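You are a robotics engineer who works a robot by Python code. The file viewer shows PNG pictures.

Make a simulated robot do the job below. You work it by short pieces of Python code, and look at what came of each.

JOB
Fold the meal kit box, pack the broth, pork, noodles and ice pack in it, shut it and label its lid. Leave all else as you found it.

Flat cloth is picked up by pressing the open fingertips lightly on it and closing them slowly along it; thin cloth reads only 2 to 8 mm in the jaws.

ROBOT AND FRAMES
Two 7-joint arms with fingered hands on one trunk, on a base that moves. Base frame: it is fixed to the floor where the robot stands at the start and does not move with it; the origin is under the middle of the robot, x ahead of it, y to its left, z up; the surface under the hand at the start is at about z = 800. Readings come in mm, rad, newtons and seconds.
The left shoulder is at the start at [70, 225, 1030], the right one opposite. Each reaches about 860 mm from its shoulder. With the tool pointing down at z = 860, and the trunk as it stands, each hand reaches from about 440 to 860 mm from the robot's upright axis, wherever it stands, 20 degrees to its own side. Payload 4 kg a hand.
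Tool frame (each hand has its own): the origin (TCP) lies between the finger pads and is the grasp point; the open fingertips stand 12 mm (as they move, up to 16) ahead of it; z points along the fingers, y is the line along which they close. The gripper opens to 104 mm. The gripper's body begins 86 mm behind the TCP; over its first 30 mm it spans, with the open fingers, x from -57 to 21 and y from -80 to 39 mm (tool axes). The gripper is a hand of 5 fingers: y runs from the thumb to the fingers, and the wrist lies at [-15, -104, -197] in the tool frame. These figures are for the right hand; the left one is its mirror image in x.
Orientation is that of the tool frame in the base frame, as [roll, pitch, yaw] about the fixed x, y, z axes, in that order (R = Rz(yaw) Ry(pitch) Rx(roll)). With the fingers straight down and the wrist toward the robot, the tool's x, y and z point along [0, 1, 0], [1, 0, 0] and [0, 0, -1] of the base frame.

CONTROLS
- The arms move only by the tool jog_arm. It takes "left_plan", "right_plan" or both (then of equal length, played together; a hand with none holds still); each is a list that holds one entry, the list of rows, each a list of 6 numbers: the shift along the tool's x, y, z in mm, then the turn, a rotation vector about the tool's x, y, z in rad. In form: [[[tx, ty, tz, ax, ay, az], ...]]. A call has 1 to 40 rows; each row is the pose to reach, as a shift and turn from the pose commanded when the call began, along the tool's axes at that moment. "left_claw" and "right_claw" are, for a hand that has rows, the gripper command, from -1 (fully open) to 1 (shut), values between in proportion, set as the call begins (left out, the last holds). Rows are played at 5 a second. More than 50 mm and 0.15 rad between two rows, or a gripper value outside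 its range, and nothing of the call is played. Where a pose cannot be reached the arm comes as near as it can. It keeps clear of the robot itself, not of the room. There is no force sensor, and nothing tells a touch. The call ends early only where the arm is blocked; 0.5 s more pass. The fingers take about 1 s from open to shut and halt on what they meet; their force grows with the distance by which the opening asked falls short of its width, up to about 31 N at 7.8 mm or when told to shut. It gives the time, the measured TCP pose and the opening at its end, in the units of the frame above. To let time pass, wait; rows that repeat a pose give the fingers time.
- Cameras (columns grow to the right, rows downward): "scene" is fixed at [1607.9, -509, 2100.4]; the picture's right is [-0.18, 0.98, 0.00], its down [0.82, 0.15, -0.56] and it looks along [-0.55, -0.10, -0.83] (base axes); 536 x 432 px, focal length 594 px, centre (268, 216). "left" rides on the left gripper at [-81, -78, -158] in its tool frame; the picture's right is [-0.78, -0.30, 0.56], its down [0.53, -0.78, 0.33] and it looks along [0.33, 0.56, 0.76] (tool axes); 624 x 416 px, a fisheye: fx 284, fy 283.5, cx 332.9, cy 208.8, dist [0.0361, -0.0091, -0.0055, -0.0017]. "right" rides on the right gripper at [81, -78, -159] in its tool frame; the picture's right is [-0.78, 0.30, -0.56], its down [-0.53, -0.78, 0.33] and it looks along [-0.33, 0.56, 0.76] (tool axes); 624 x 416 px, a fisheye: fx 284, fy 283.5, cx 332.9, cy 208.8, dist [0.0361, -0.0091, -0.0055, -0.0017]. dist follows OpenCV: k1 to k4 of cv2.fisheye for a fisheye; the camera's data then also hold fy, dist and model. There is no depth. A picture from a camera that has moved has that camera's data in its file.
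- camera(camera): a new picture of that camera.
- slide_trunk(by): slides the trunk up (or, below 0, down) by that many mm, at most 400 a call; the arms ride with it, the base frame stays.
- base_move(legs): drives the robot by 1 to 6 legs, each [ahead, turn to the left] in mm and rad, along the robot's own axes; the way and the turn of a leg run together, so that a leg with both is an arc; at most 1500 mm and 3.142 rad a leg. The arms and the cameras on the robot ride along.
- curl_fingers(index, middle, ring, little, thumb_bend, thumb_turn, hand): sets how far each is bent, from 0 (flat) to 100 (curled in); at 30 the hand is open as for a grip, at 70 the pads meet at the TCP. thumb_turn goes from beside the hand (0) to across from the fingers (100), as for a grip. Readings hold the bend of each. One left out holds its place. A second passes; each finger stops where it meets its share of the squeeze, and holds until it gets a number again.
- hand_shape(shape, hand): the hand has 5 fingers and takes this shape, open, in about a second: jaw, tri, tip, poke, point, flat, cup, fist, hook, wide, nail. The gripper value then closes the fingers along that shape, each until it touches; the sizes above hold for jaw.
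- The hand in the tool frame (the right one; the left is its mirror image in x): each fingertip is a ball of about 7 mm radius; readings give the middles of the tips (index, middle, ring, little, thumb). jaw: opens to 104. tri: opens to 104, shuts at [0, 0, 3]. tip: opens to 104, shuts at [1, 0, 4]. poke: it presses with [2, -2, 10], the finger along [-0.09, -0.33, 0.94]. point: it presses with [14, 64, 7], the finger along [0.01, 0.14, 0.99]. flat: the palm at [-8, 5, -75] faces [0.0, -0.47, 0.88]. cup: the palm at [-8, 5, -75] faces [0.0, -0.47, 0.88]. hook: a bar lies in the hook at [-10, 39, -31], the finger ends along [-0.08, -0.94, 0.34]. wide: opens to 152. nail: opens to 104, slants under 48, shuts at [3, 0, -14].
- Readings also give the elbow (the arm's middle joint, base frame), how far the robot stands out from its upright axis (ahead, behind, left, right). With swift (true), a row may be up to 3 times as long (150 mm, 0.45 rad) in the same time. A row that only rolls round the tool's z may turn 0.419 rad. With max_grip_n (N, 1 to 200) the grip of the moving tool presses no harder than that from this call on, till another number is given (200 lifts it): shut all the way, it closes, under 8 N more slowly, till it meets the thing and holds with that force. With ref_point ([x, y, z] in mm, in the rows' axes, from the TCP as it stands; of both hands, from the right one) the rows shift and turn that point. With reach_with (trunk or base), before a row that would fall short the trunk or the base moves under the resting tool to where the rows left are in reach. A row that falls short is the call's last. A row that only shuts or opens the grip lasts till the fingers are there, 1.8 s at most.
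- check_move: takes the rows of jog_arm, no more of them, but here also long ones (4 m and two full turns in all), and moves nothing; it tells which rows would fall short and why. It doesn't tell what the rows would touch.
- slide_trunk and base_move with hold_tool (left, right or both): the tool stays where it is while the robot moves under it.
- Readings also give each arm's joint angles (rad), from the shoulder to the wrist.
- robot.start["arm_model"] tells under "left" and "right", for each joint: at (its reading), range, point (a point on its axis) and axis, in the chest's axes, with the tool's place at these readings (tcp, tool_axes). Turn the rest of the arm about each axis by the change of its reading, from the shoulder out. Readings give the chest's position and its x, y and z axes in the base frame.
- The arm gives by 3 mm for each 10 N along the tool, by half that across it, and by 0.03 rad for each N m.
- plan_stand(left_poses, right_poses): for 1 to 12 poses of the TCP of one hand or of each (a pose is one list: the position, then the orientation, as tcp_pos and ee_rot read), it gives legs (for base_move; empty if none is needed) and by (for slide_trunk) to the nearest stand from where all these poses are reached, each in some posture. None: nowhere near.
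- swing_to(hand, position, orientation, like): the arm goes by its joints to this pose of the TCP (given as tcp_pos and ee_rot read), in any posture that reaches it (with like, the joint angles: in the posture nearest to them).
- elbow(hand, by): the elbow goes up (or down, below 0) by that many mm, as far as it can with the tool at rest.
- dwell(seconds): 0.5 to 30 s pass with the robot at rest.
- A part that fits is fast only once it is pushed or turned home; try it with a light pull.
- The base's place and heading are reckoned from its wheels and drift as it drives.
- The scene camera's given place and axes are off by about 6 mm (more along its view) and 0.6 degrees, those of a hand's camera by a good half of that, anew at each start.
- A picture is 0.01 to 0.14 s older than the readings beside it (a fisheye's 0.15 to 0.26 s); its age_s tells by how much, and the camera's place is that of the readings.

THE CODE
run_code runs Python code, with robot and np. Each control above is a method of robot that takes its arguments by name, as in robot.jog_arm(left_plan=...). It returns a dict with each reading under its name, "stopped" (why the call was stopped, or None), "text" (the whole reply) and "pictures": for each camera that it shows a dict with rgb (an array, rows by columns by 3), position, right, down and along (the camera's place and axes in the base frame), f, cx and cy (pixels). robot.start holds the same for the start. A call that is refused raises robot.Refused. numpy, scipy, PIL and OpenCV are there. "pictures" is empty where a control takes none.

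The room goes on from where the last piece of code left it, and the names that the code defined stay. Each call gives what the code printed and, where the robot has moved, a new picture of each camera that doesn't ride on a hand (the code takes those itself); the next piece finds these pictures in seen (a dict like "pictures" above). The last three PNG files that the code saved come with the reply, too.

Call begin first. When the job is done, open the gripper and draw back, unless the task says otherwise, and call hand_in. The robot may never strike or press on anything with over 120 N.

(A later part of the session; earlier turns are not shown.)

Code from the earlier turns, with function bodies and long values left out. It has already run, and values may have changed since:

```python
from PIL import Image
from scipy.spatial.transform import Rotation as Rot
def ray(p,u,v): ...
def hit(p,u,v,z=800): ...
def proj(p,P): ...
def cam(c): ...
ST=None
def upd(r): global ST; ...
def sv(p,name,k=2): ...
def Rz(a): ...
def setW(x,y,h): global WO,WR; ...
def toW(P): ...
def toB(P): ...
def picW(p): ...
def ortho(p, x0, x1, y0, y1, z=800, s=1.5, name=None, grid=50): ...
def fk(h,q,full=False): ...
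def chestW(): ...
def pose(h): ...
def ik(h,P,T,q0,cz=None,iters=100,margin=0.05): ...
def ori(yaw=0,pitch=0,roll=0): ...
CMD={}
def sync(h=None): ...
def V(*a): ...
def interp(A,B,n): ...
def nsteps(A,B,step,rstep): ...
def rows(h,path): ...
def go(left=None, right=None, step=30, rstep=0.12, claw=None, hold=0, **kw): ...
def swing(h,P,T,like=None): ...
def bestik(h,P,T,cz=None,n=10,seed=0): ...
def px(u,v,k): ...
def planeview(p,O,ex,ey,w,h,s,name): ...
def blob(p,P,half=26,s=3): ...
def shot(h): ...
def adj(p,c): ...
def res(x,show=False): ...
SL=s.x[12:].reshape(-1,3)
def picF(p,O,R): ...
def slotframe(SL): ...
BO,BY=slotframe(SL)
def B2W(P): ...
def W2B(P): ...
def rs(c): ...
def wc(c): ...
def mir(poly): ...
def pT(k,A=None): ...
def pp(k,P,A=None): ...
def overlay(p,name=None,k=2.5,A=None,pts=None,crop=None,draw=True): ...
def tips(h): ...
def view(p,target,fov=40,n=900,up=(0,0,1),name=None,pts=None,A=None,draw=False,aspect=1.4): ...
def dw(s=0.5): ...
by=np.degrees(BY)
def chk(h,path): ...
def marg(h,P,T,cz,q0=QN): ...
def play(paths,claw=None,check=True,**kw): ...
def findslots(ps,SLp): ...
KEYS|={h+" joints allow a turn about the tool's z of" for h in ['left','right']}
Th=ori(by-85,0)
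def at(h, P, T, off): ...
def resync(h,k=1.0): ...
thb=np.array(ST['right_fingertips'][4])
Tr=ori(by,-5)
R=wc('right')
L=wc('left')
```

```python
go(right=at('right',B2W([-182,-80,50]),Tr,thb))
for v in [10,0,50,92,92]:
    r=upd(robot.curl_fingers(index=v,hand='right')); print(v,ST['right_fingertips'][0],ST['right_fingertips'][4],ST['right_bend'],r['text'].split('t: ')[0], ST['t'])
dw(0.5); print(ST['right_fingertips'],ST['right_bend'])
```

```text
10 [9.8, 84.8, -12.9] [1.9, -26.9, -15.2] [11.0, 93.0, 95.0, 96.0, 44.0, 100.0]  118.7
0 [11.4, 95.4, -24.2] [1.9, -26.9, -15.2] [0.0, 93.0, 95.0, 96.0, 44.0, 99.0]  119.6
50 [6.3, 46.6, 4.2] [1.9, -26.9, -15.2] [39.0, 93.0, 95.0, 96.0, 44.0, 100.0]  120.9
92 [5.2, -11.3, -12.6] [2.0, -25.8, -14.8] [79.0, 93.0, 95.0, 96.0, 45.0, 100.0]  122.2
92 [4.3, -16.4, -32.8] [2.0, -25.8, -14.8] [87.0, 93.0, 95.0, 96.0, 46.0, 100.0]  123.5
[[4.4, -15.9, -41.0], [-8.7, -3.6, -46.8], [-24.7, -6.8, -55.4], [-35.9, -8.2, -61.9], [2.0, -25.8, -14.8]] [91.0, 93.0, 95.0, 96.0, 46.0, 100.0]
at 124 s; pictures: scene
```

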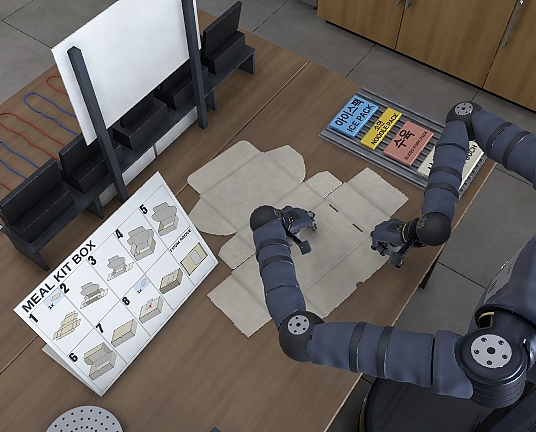

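```python
FN=['index','middle','ring','little','thumb_bend','thumb_turn']
def curl(h,n=4,**kw):
    for i in range(n):
        upd(robot.curl_fingers(hand=h,**kw)); b=ST[h+'_bend']
        if all(abs(b[FN.index(k)]-v)<4 for k,v in kw.items()): break
    return ST[h+'_bend']
thb=np.array(ST['right_fingertips'][4])
Tr=ori(by,-8)
go(right=at('right',B2W([-182,-80,18]),Tr,thb),step=15); resync('right',0.7)
for z in [10,8,6,4,2,0,-2]:
    go(right=at('right',B2W([-182,-80,z]),Tr,thb),hold=1)
    t=W2B(tips('right')); print(z,t[4],np.round(t[:4,2],1),ST['right_fingertips'][4])
    if t[4,2]-z>1.8: break
zc=z
for x in [-174,-168,-162,-156]:
    go(right=at('right',B2W([x,-80,zc]),Tr,thb),step=3,hold=1)
    t=W2B(tips('right')); print(x,t[4],ST['right_fingertips'][4])
R=wc('right'); overlay(R,'right.png',pts=tips('right'))
L=wc('left'); overlay(L,'left.png',pts=tips('right'));
```

```text
10 [-183.6  -80.9    9.6] [35.4 38.  47.  53.7] [2.0, -25.8, -14.8]
8 [-183.9  -80.8    8.3] [34.1 36.7 45.7 52.4] [2.0, -25.8, -14.8]
6 [-182.7  -80.9    6.2] [32.  34.6 43.6 50.3] [2.0, -25.8, -14.8]
4 [-182.7  -80.     4.5] [30.3 32.9 41.9 48.6] [2.0, -25.8, -14.8]
2 [-183.6  -80.5    3.5] [29.3 31.9 40.9 47.6] [2.0, -25.8, -14.8]
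0 [-183.6  -81.9    3.2] [27.8 30.4 39.4 46. ] [0.5, -25.8, -16.0]
right err [-1.6 -1.1  2.3] 0.012
-174 [-175.   -83.     3.8] [0.5, -25.8, -16.0]
right err [-2.8 -0.6  1.5] 0.011
-168 [-170.3  -82.6    3. ] [0.5, -25.8, -16.0]
right err [-4.7  1.3  2.6] 0.012
-162 [-168.   -81.9    3. ] [-0.2, -27.1, -14.7]
right err [-4.5 -0.6  2.5] 0.011
-156 [-161.9  -82.9    3.5] [0.6, -27.7, -15.3]
at 132 s; pictures: scene, right.png, left.png
```

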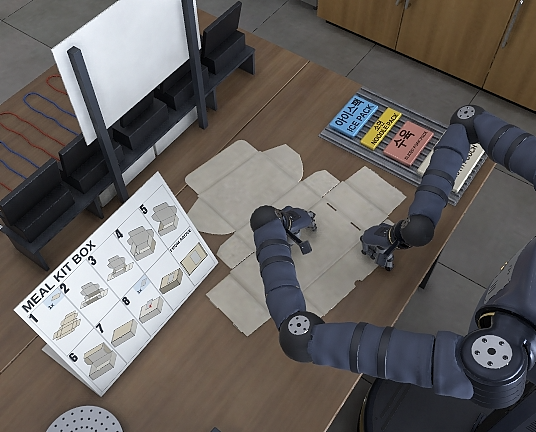

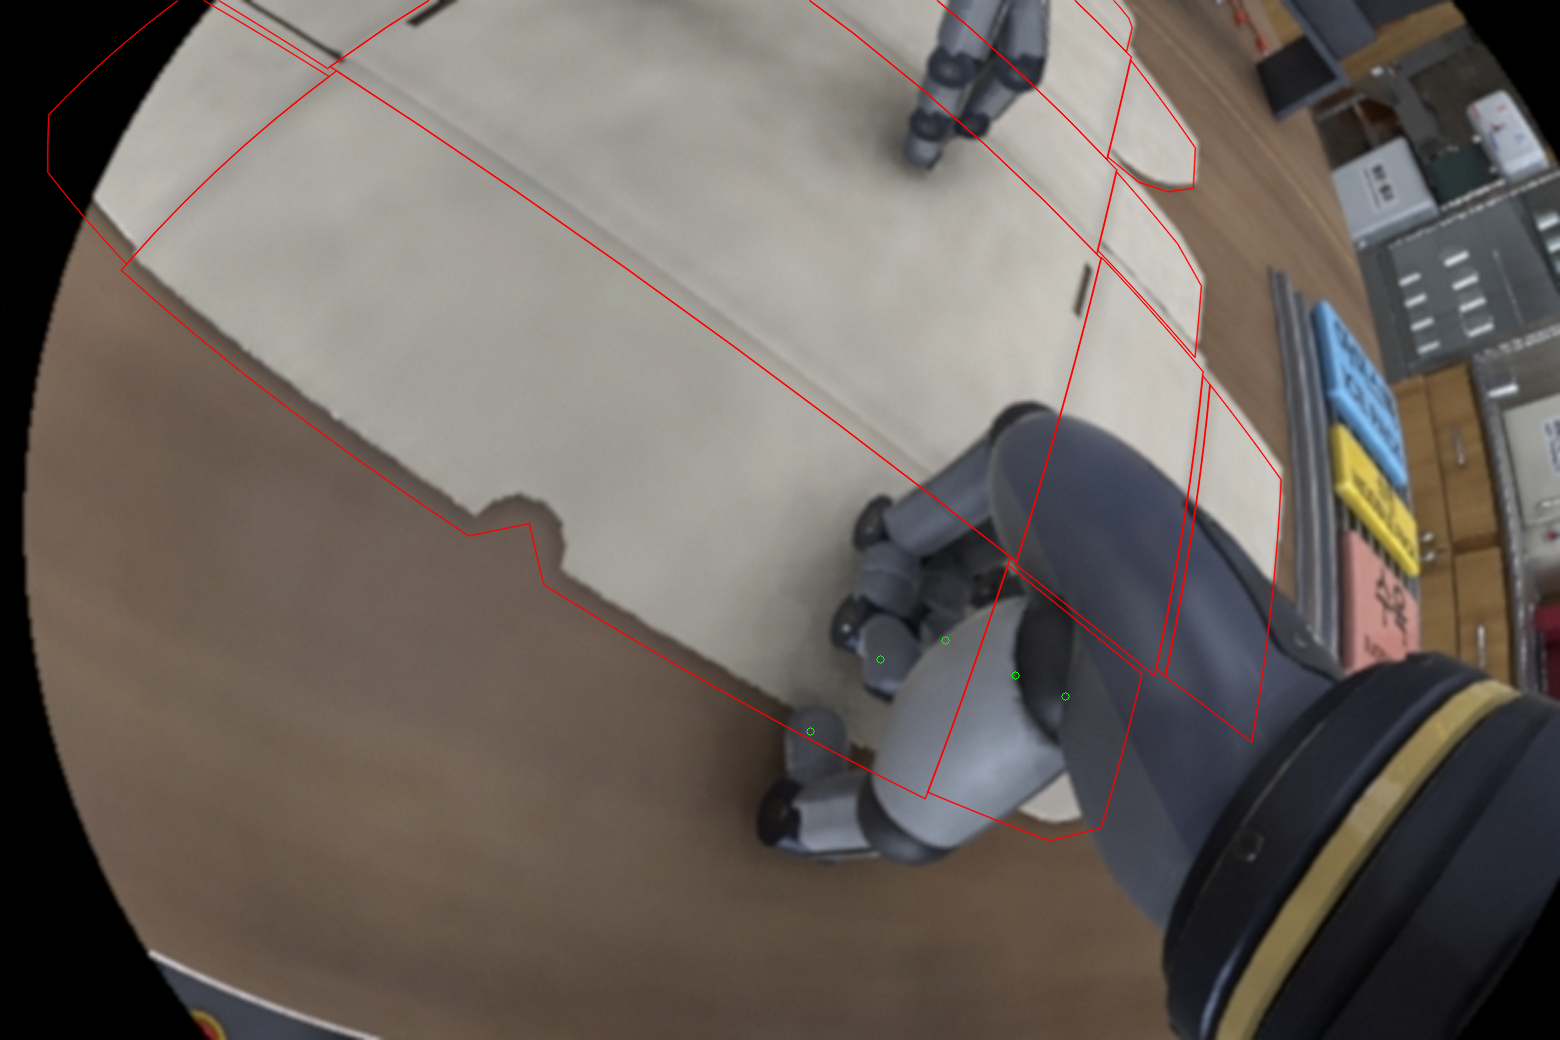

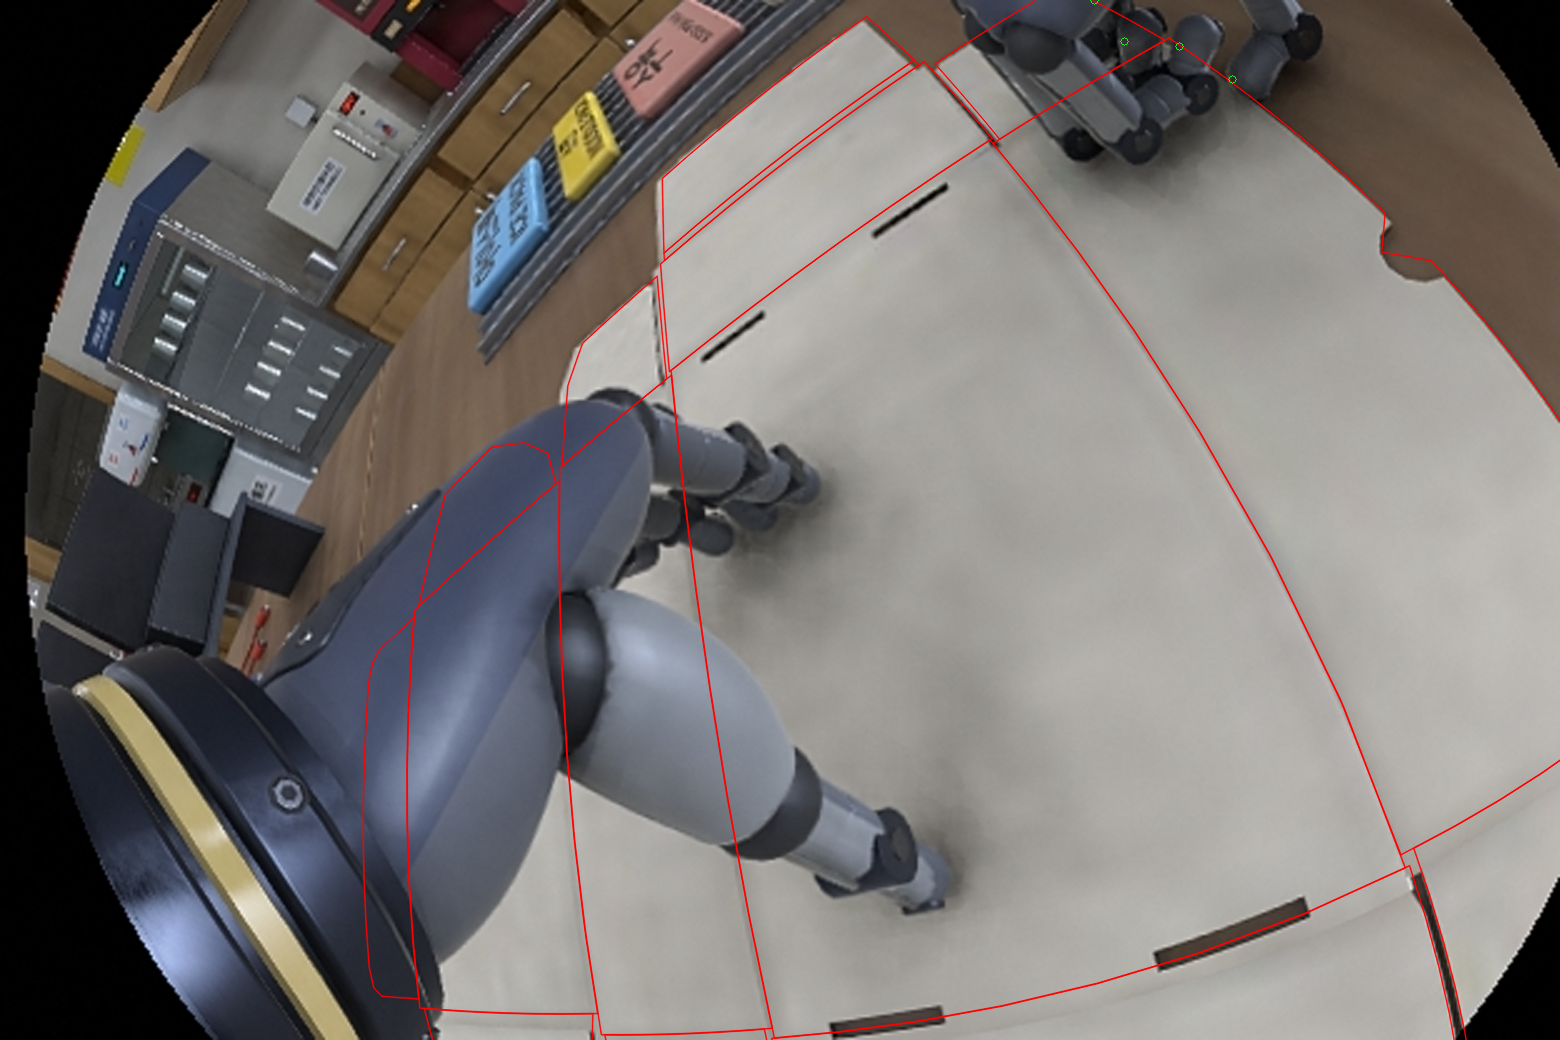

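```python
def pair(ims,name):
    h=max(i.shape[0] for i in ims); Image.fromarray(np.hstack([np.pad(i,((0,h-i.shape[0]),(0,0),(0,0))) for i in ims])).save(name)
tp=tips('right')[4]
pair([view(L,tp,22,700,aspect=1.1)['rgb'],view(R,tp,30,700,aspect=1.1)['rgb']],'a.png')
go(right=[at('right',B2W([-156,-80,4]),Tr,thb),at('right',B2W([-154,-80,14]),Tr,thb)],step=2)
print(W2B(tips('right'))[4])
R=wc('right');L=wc('left'); tp=tips('right')[4]
pair([view(L,tp,22,700,aspect=1.1)['rgb'],view(R,tp,30,700,aspect=1.1)['rgb']],'b.png')
```

```text
[-154.9  -81.5   13.5]
at 134 s; pictures: scene, a.png, b.png
```

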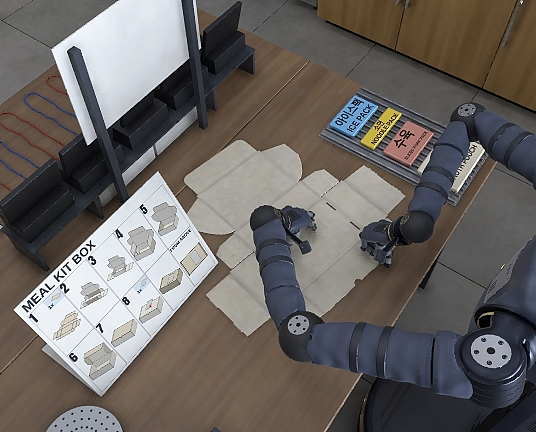

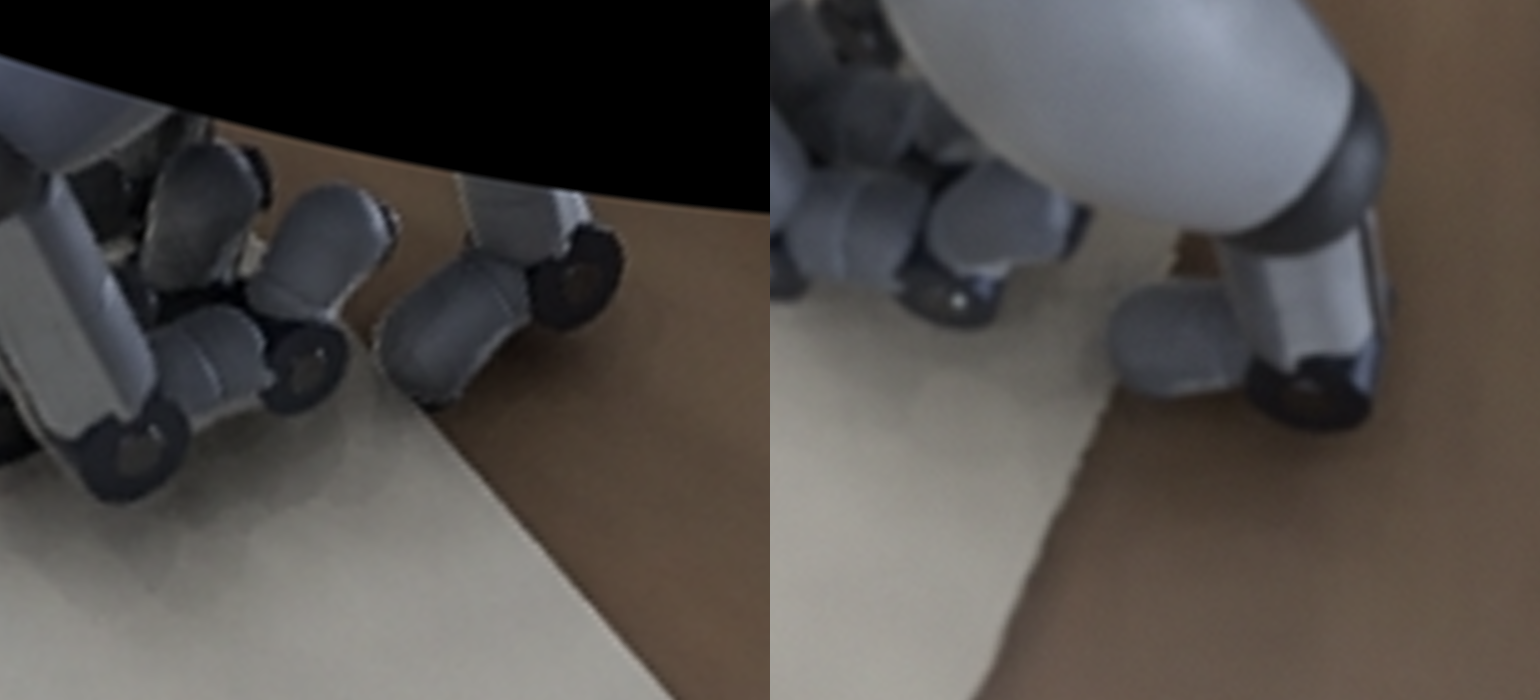

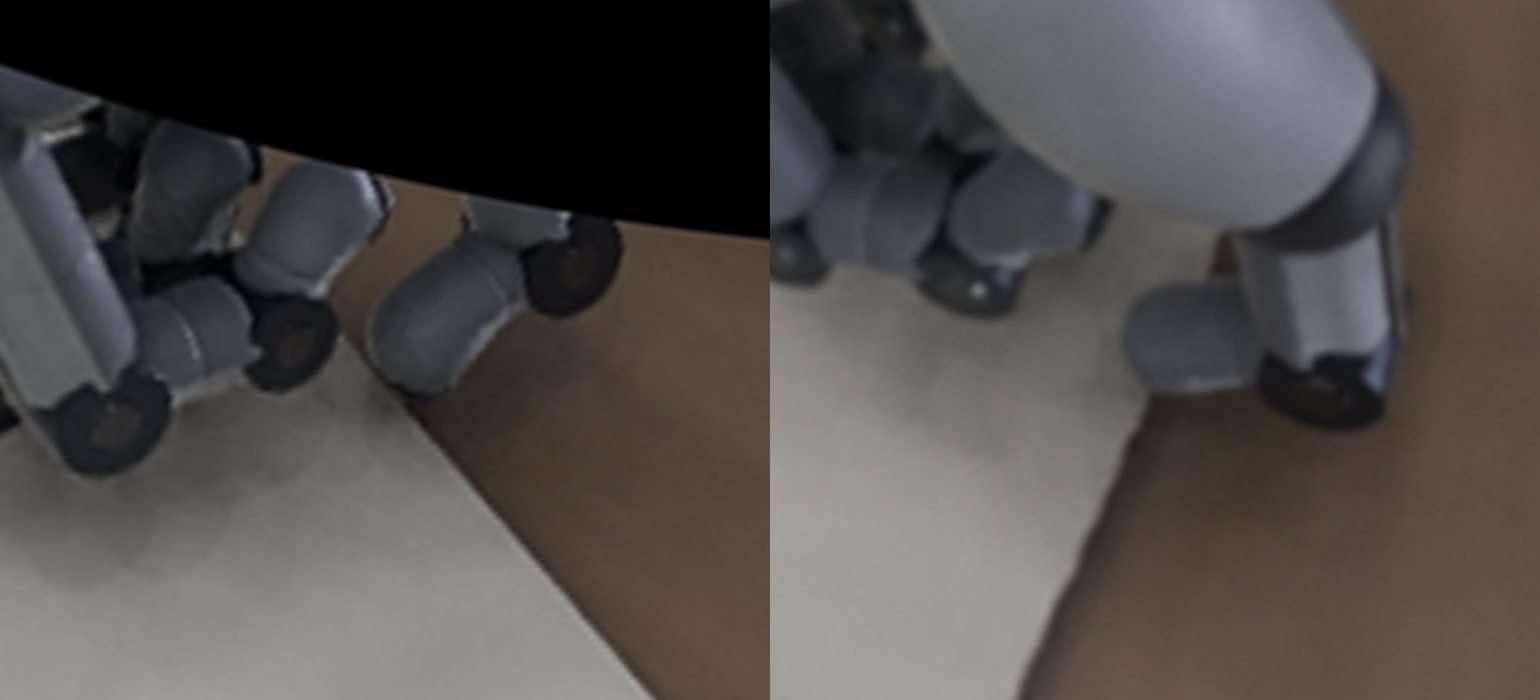

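```python
hx,hz=-75,-2
def arcF(a,r=79,y=-80,up=6.5): # nail edge on the arc, ball centre above it
    a=np.radians(a); return B2W([hx-r*np.cos(a),y,hz+r*np.sin(a)+up])
go(right=[at('right',arcF(a),Tr,thb) for a in range(10,36,5)],step=4)
print(W2B(tips('right'))[4],ST['right_fingertips'][4])
R=wc('right');L=wc('left'); tp=tips('right')[4]
pair([view(L,tp,22,700,aspect=1.1)['rgb'],view(R,tp,30,700,aspect=1.1)['rgb']],'b.png')
overlay(R,'right.png',A={'F':35});
```

```text
[-139.8  -81.2   49.3] [1.9, -25.9, -14.7]
at 136 s; pictures: scene, b.png, right.png
```

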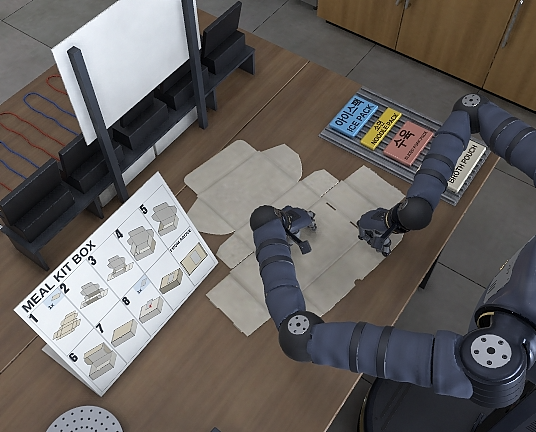

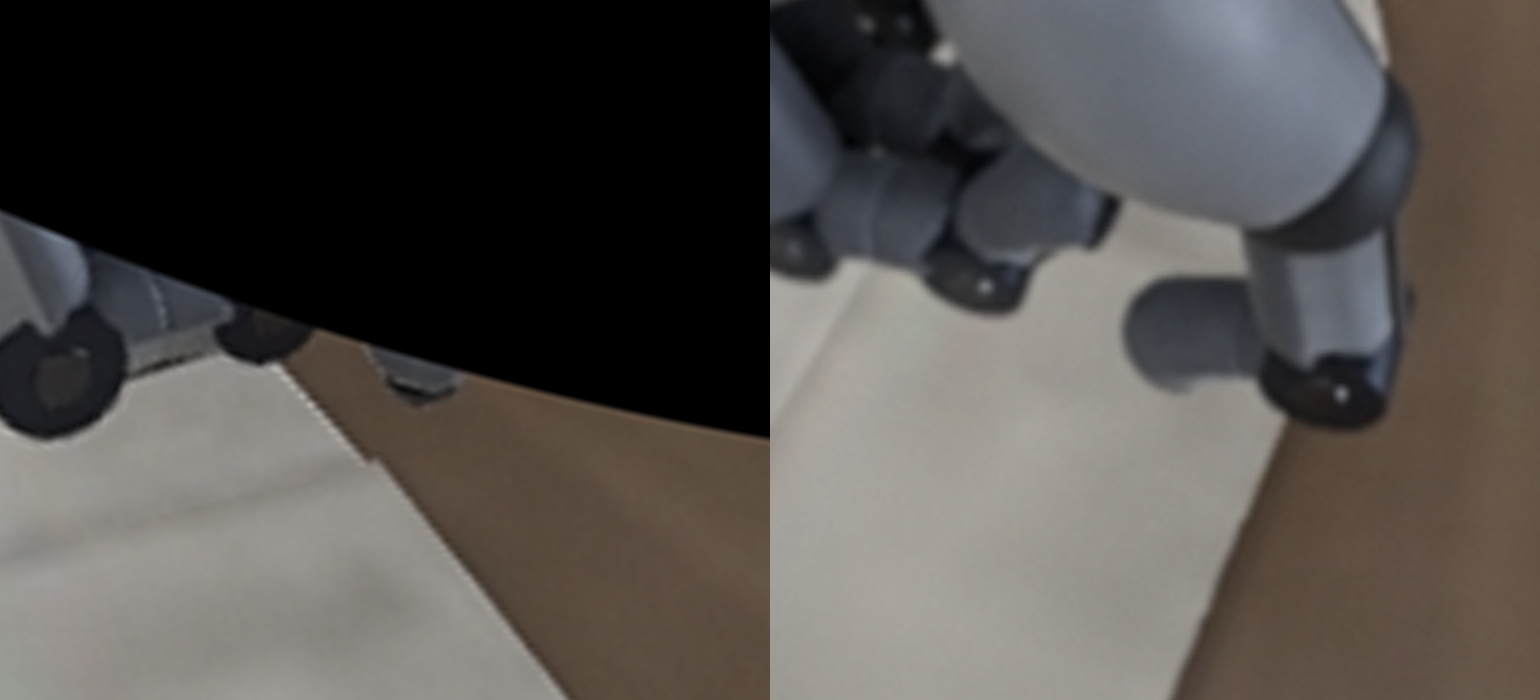

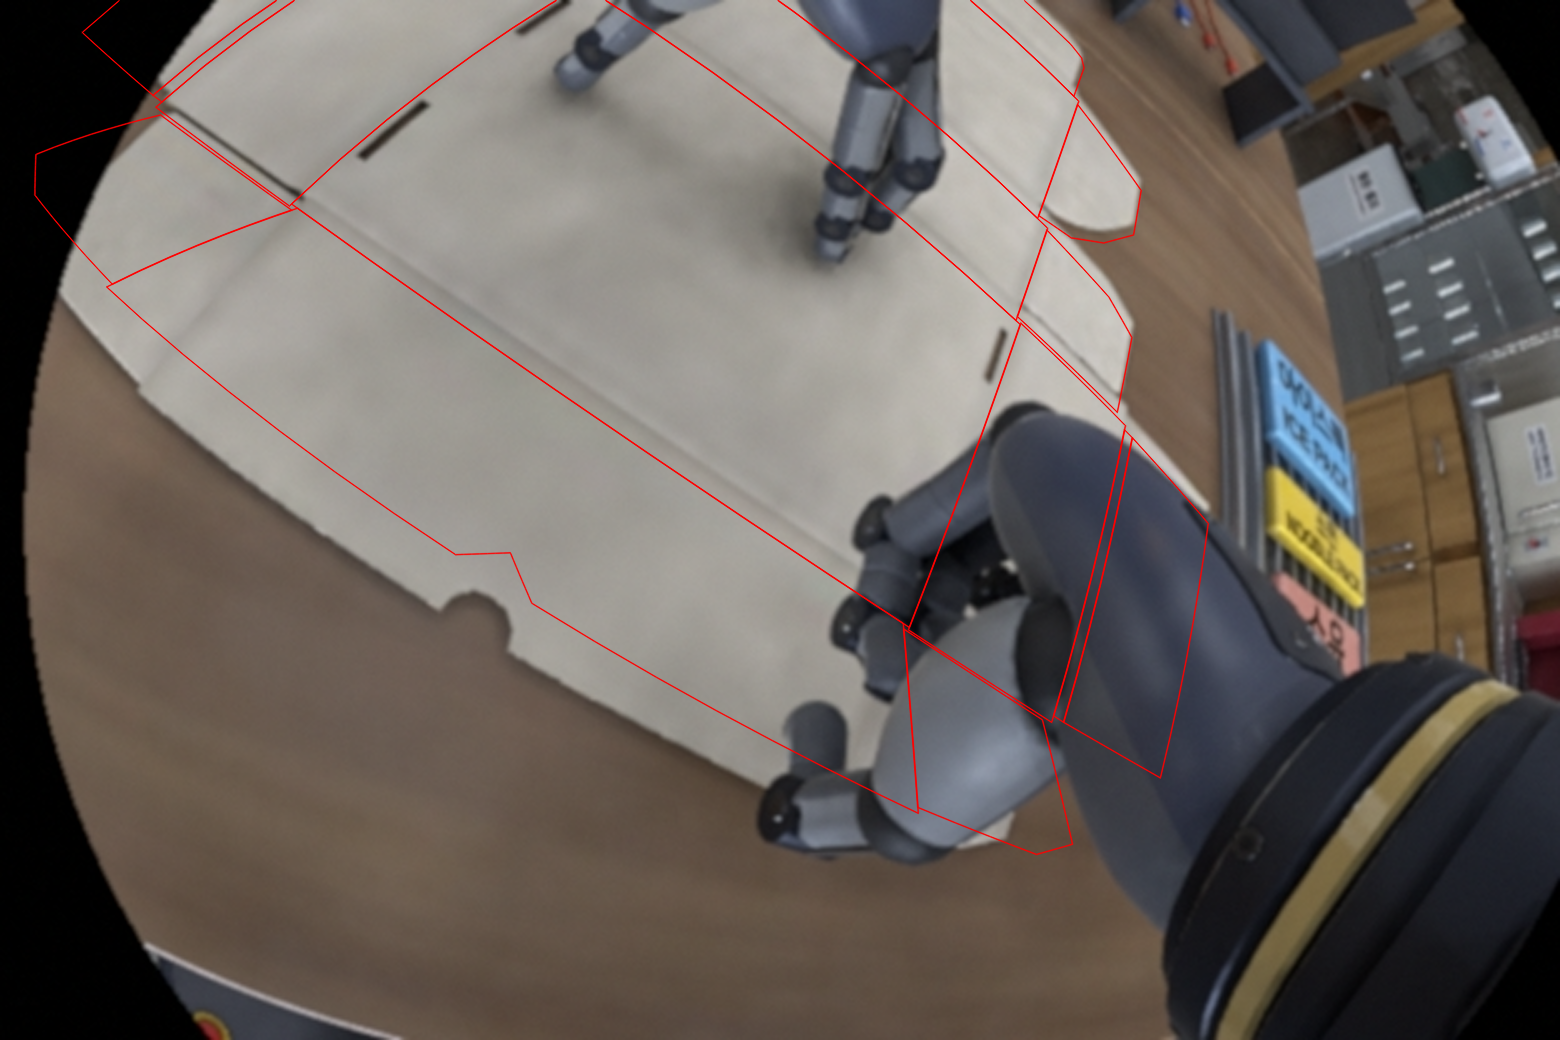

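```python
SLB=np.array([[43.5,122.6,0],[-43.5,122.6,0],[43.5,-122.6,0],[-43.5,-122.6,0.]])
def locate(ps,apply=True):
    global BO,BY
    a=[];b=[]
    for p in ps:
        q=picF(p,BO,Rz(BY))
        for S in SLB:
            uv=blob(q,S,half=36)
            if uv is not None: a.append(S[:2]); b.append(hit(q,*uv,-1.0)[:2])
    a=np.array(a); b=np.array(b)
    if len(a)<2: print('slots not found',len(a)); return
    ac=a-a.mean(0); bc=b-b.mean(0); th=np.arctan2((ac[:,0]*bc[:,1]-ac[:,1]*bc[:,0]).sum(),(ac*bc).sum())
    R2=Rz(th)[:2,:2]; t=b.mean(0)-R2@a.mean(0); print('shift',t,'turn',round(np.degrees(th),2),'n',len(a),'res',np.abs(a@R2.T+t-b).max().round(1))
    if apply: BO=B2W([*t,0]); BY=BY+th; print('box',BO,round(np.degrees(BY),2))
locate([R],False); locate([L],False); locate([L,R])
by=np.degrees(BY)
P,T=CMD['left']; go(left=(P+V(0,0,-2.5),T))
Tr=ori(by,0)
go(right=[at('right',B2W([-178,-80,45]),Tr,thb),at('right',B2W([-178,-80,15]),Tr,thb)],step=15); resync('right',0.5)
for z in [6,2,-1]:
    go(right=at('right',B2W([-178,-80,z]),Tr,thb),hold=1); print(z,W2B(tips('right'))[4],ST['right_fingertips'][4])
for x in [-168,-162,-158]:
    go(right=at('right',B2W([x,-80,-1]),Tr,thb),step=10,hold=1); print(x,W2B(tips('right'))[4],ST['right_fingertips'][4])
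R=wc('right');L=wc('left'); tp=tips('right')[4]; locate([L],False)
pair([view(L,tp,22,700,aspect=1.1)['rgb'],view(R,tp,30,700,aspect=1.1)['rgb']],'a.png')
```

```text
shift [9.4 0.8] turn 0.72 n 2 res 1.6
slots not found 0
shift [9.4 0.8] turn 0.72 n 2 res 1.6
box [642.8   5.2 804.8] -9.51
left err [ 0.5 -1.9  4.6] 0.017
6 [-178.4  -81.6    6.3] [1.9, -25.9, -14.7]
2 [-179.4  -81.8    1.6] [1.4, -26.9, -15.0]
right err [-1.3 -0.9  2.6] 0.01
-1 [-179.1  -82.     2.5] [1.2, -25.9, -15.5]
right err [-2.3  0.1  2.3] 0.007
-168 [-170.4  -81.2    2.1] [1.2, -25.9, -15.5]
right err [-4.5 -0.7  2.7] 0.009
-162 [-167.   -82.9    1.7] [0.8, -26.5, -14.7]
right err [-2.1 -0.1  2.9] 0.009
-158 [-160.6  -81.9    1.9] [0.8, -26.5, -14.7]
slots not found 1
at 143 s; pictures: scene, a.png
```

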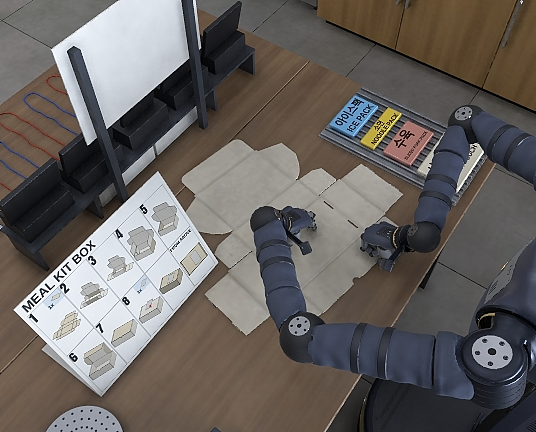

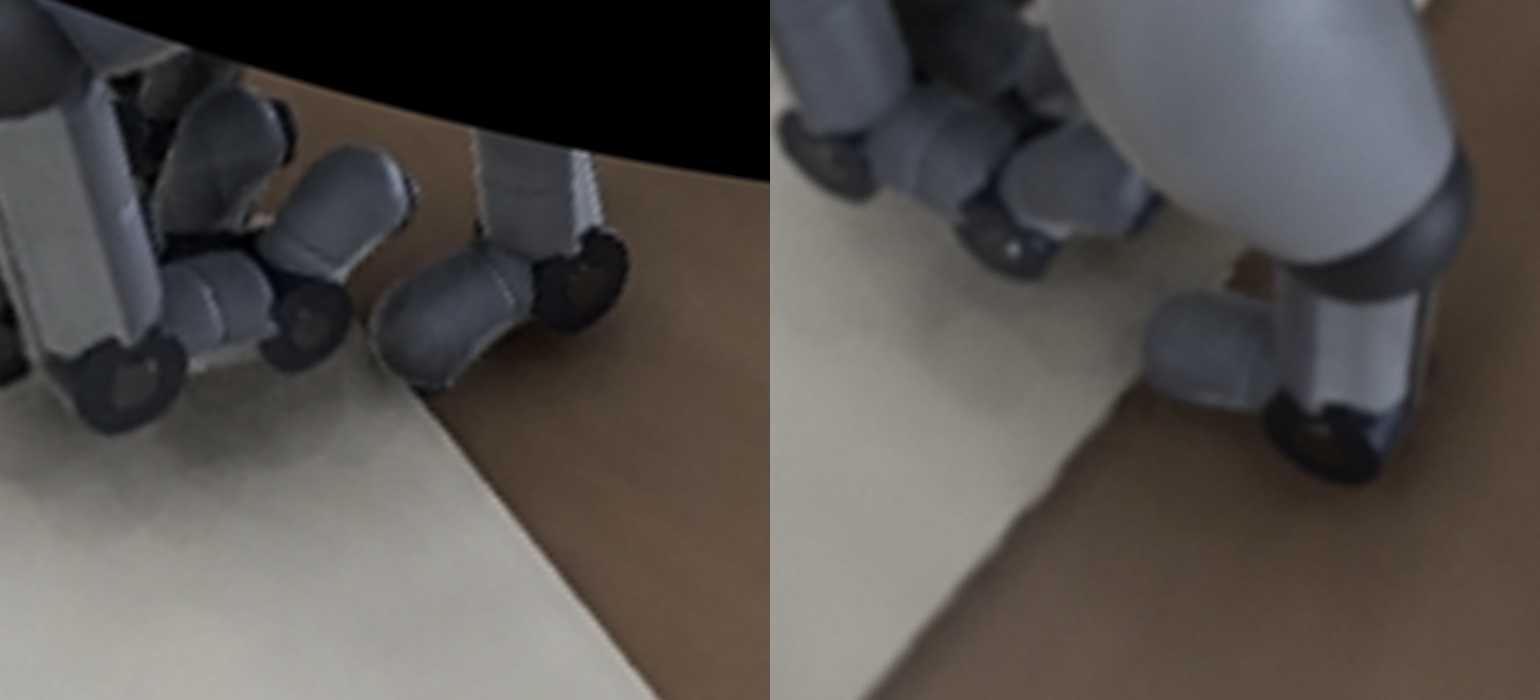

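```python
S=wc('scene'); overlay(S,'s.png',4,crop=(150,100,450,380)); overlay(L,'left.png'); overlay(R,'right.png');
```

```text
at 143 s; pictures: s.png, left.png, right.png
```

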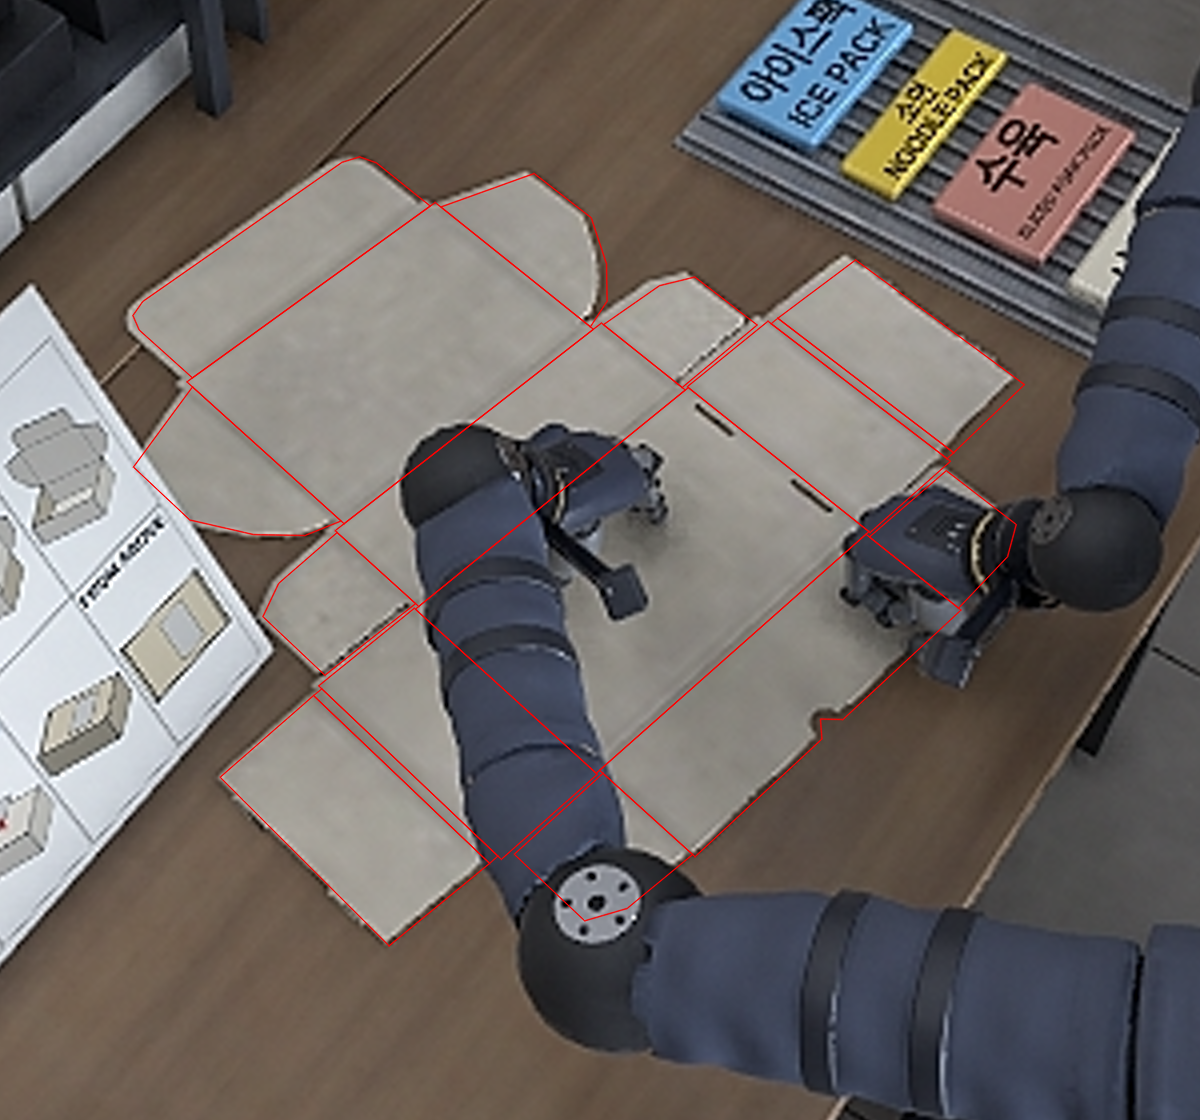

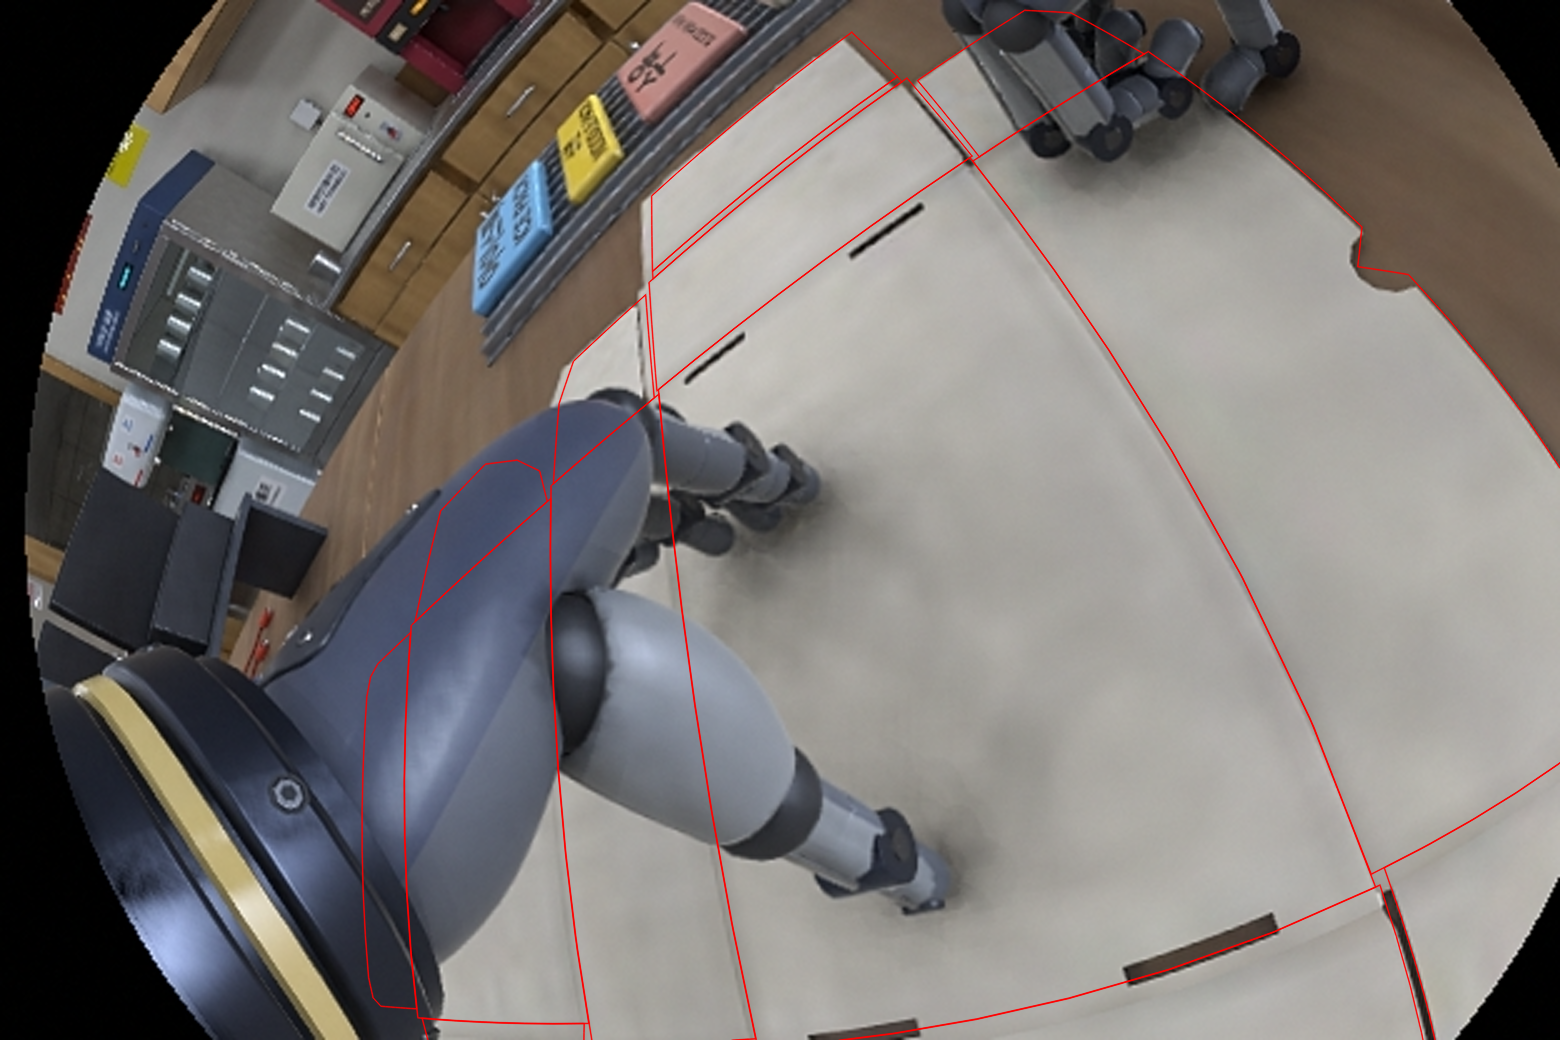

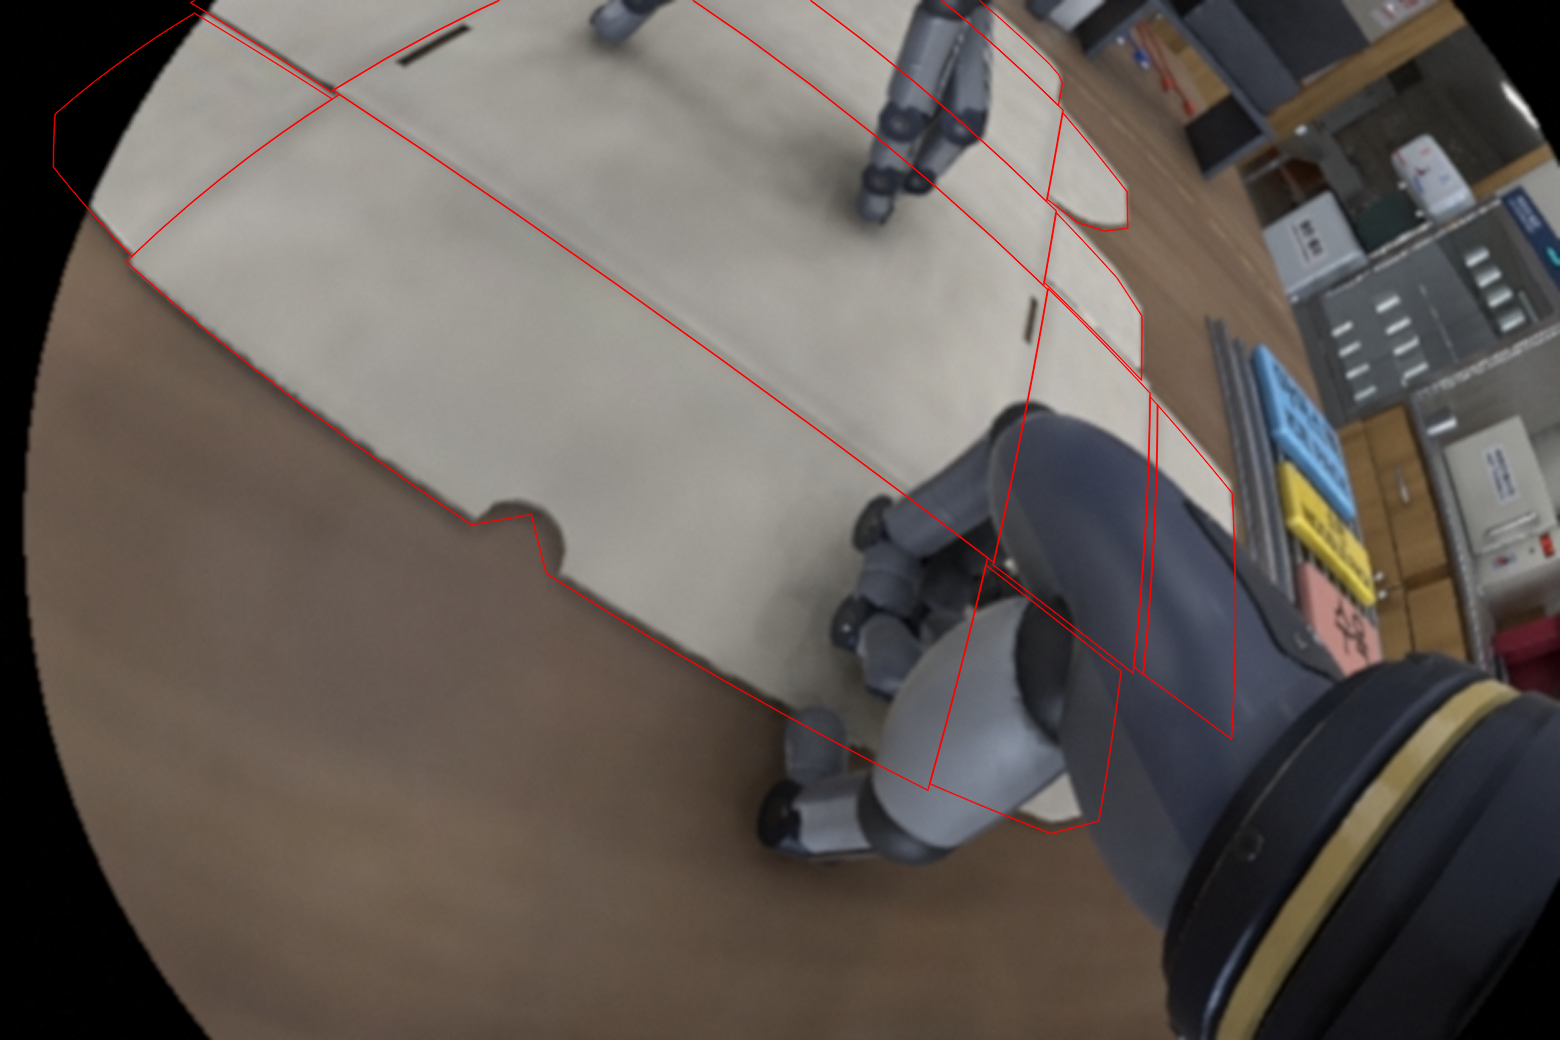

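```python
gro=thb+V(0,0,6.0)
def arcG(a,r,pitch,hx=-79,hz=-4,y=-80):
    T=ori(by,pitch); a=np.radians(a); return at('right',B2W([hx-r*np.cos(a),y,hz+r*np.sin(a)]),T,gro)
ims=[]
for seq in [[(0,78.5,0),(5,78.5,-2),(10,78,-4),(15,77.5,-6)],[(20,77,-8),(25,77,-10),(30,76.5,-12)]]:
    go(right=[arcG(*s) for s in seq],step=4)
    print(W2B(tips('right'))[4],ST['right_fingertips'][4],pose('right')[0]-CMD['right'][0])
    R=wc('right'); ims.append(overlay(R,None,k=1.5,A={'F':seq[-1][0]},crop=(0,0,500,416)))
pair(ims,'a.png')
```

```text
[-157.4  -83.3   20.9] [0.4, -28.5, -14.4] [-1.7 -1.3 -1. ]
right err [-1.8 -2.7 -2.9] 0.001
[-148.9  -85.1   36.2] [-0.1, -29.1, -13.0] [-1.8 -2.7 -2.9]
at 147 s; pictures: scene, a.png
```

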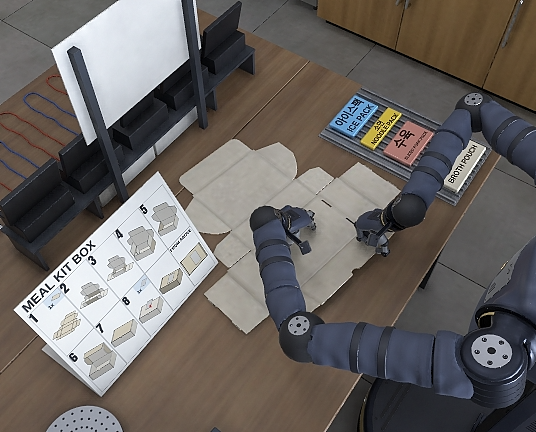

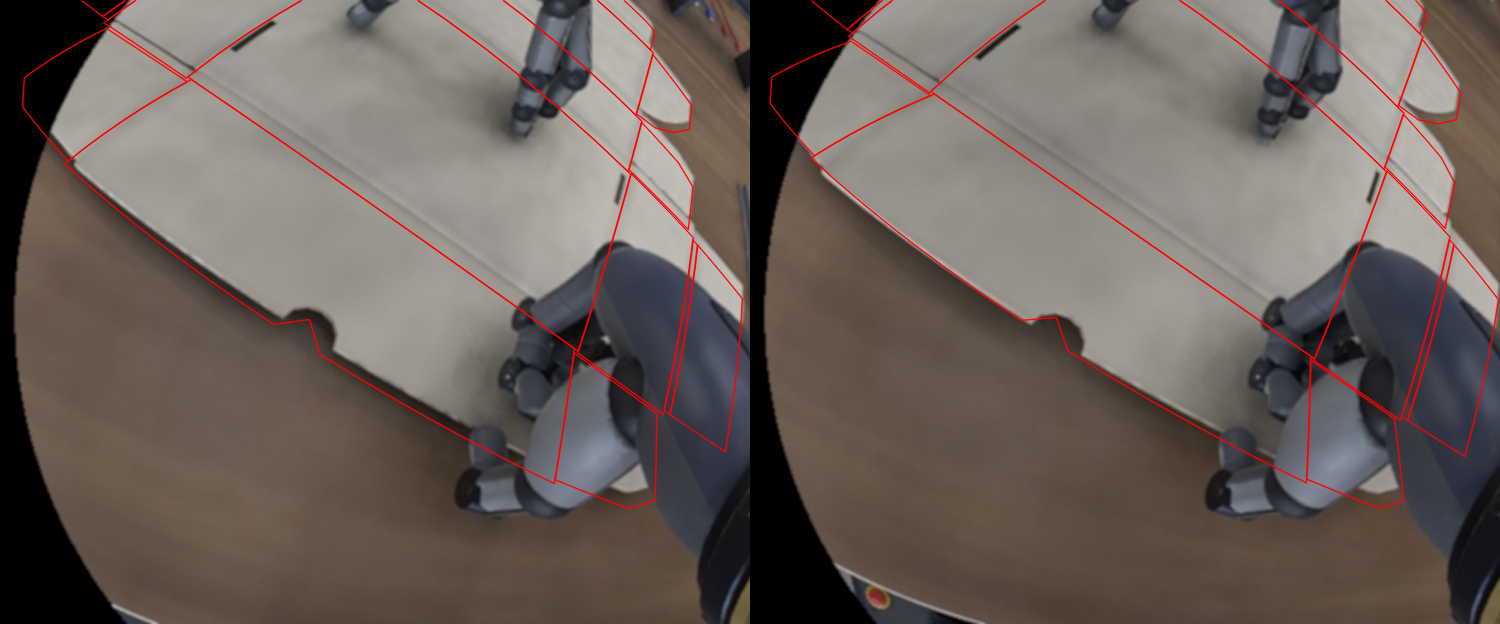

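```python
ims=[]
for seq in [[(35,76.5,-14),(40,76.5,-16),(45,76.5,-18),(50,76,-20)],[(55,76,-22),(60,76,-24),(65,76,-26),(70,75.5,-28),(75,75.5,-30)]]:
    go(right=[arcG(*s) for s in seq],step=4)
    print(W2B(tips('right'))[4],ST['right_fingertips'][4],pose('right')[0]-CMD['right'][0])
    R=wc('right'); ims.append(overlay(R,None,k=1.5,A={'F':seq[-1][0]},crop=(0,0,500,416)))
pair(ims,'a.png'); L=wc('left'); overlay(L,'left.png',A={'F':75});
```

```text
right err [-2.2 -1.4 -2.6] 0.007
[-130.6  -82.3   56.1] [1.6, -28.1, -12.8] [-2.2 -1.4 -2.6]
right err [-2.9 -0.8  2.6] 0.011
[-101.8  -82.7   76.2] [0.8, -28.6, -12.5] [-2.9 -0.8  2.6]
at 154 s; pictures: scene, a.png, left.png
```

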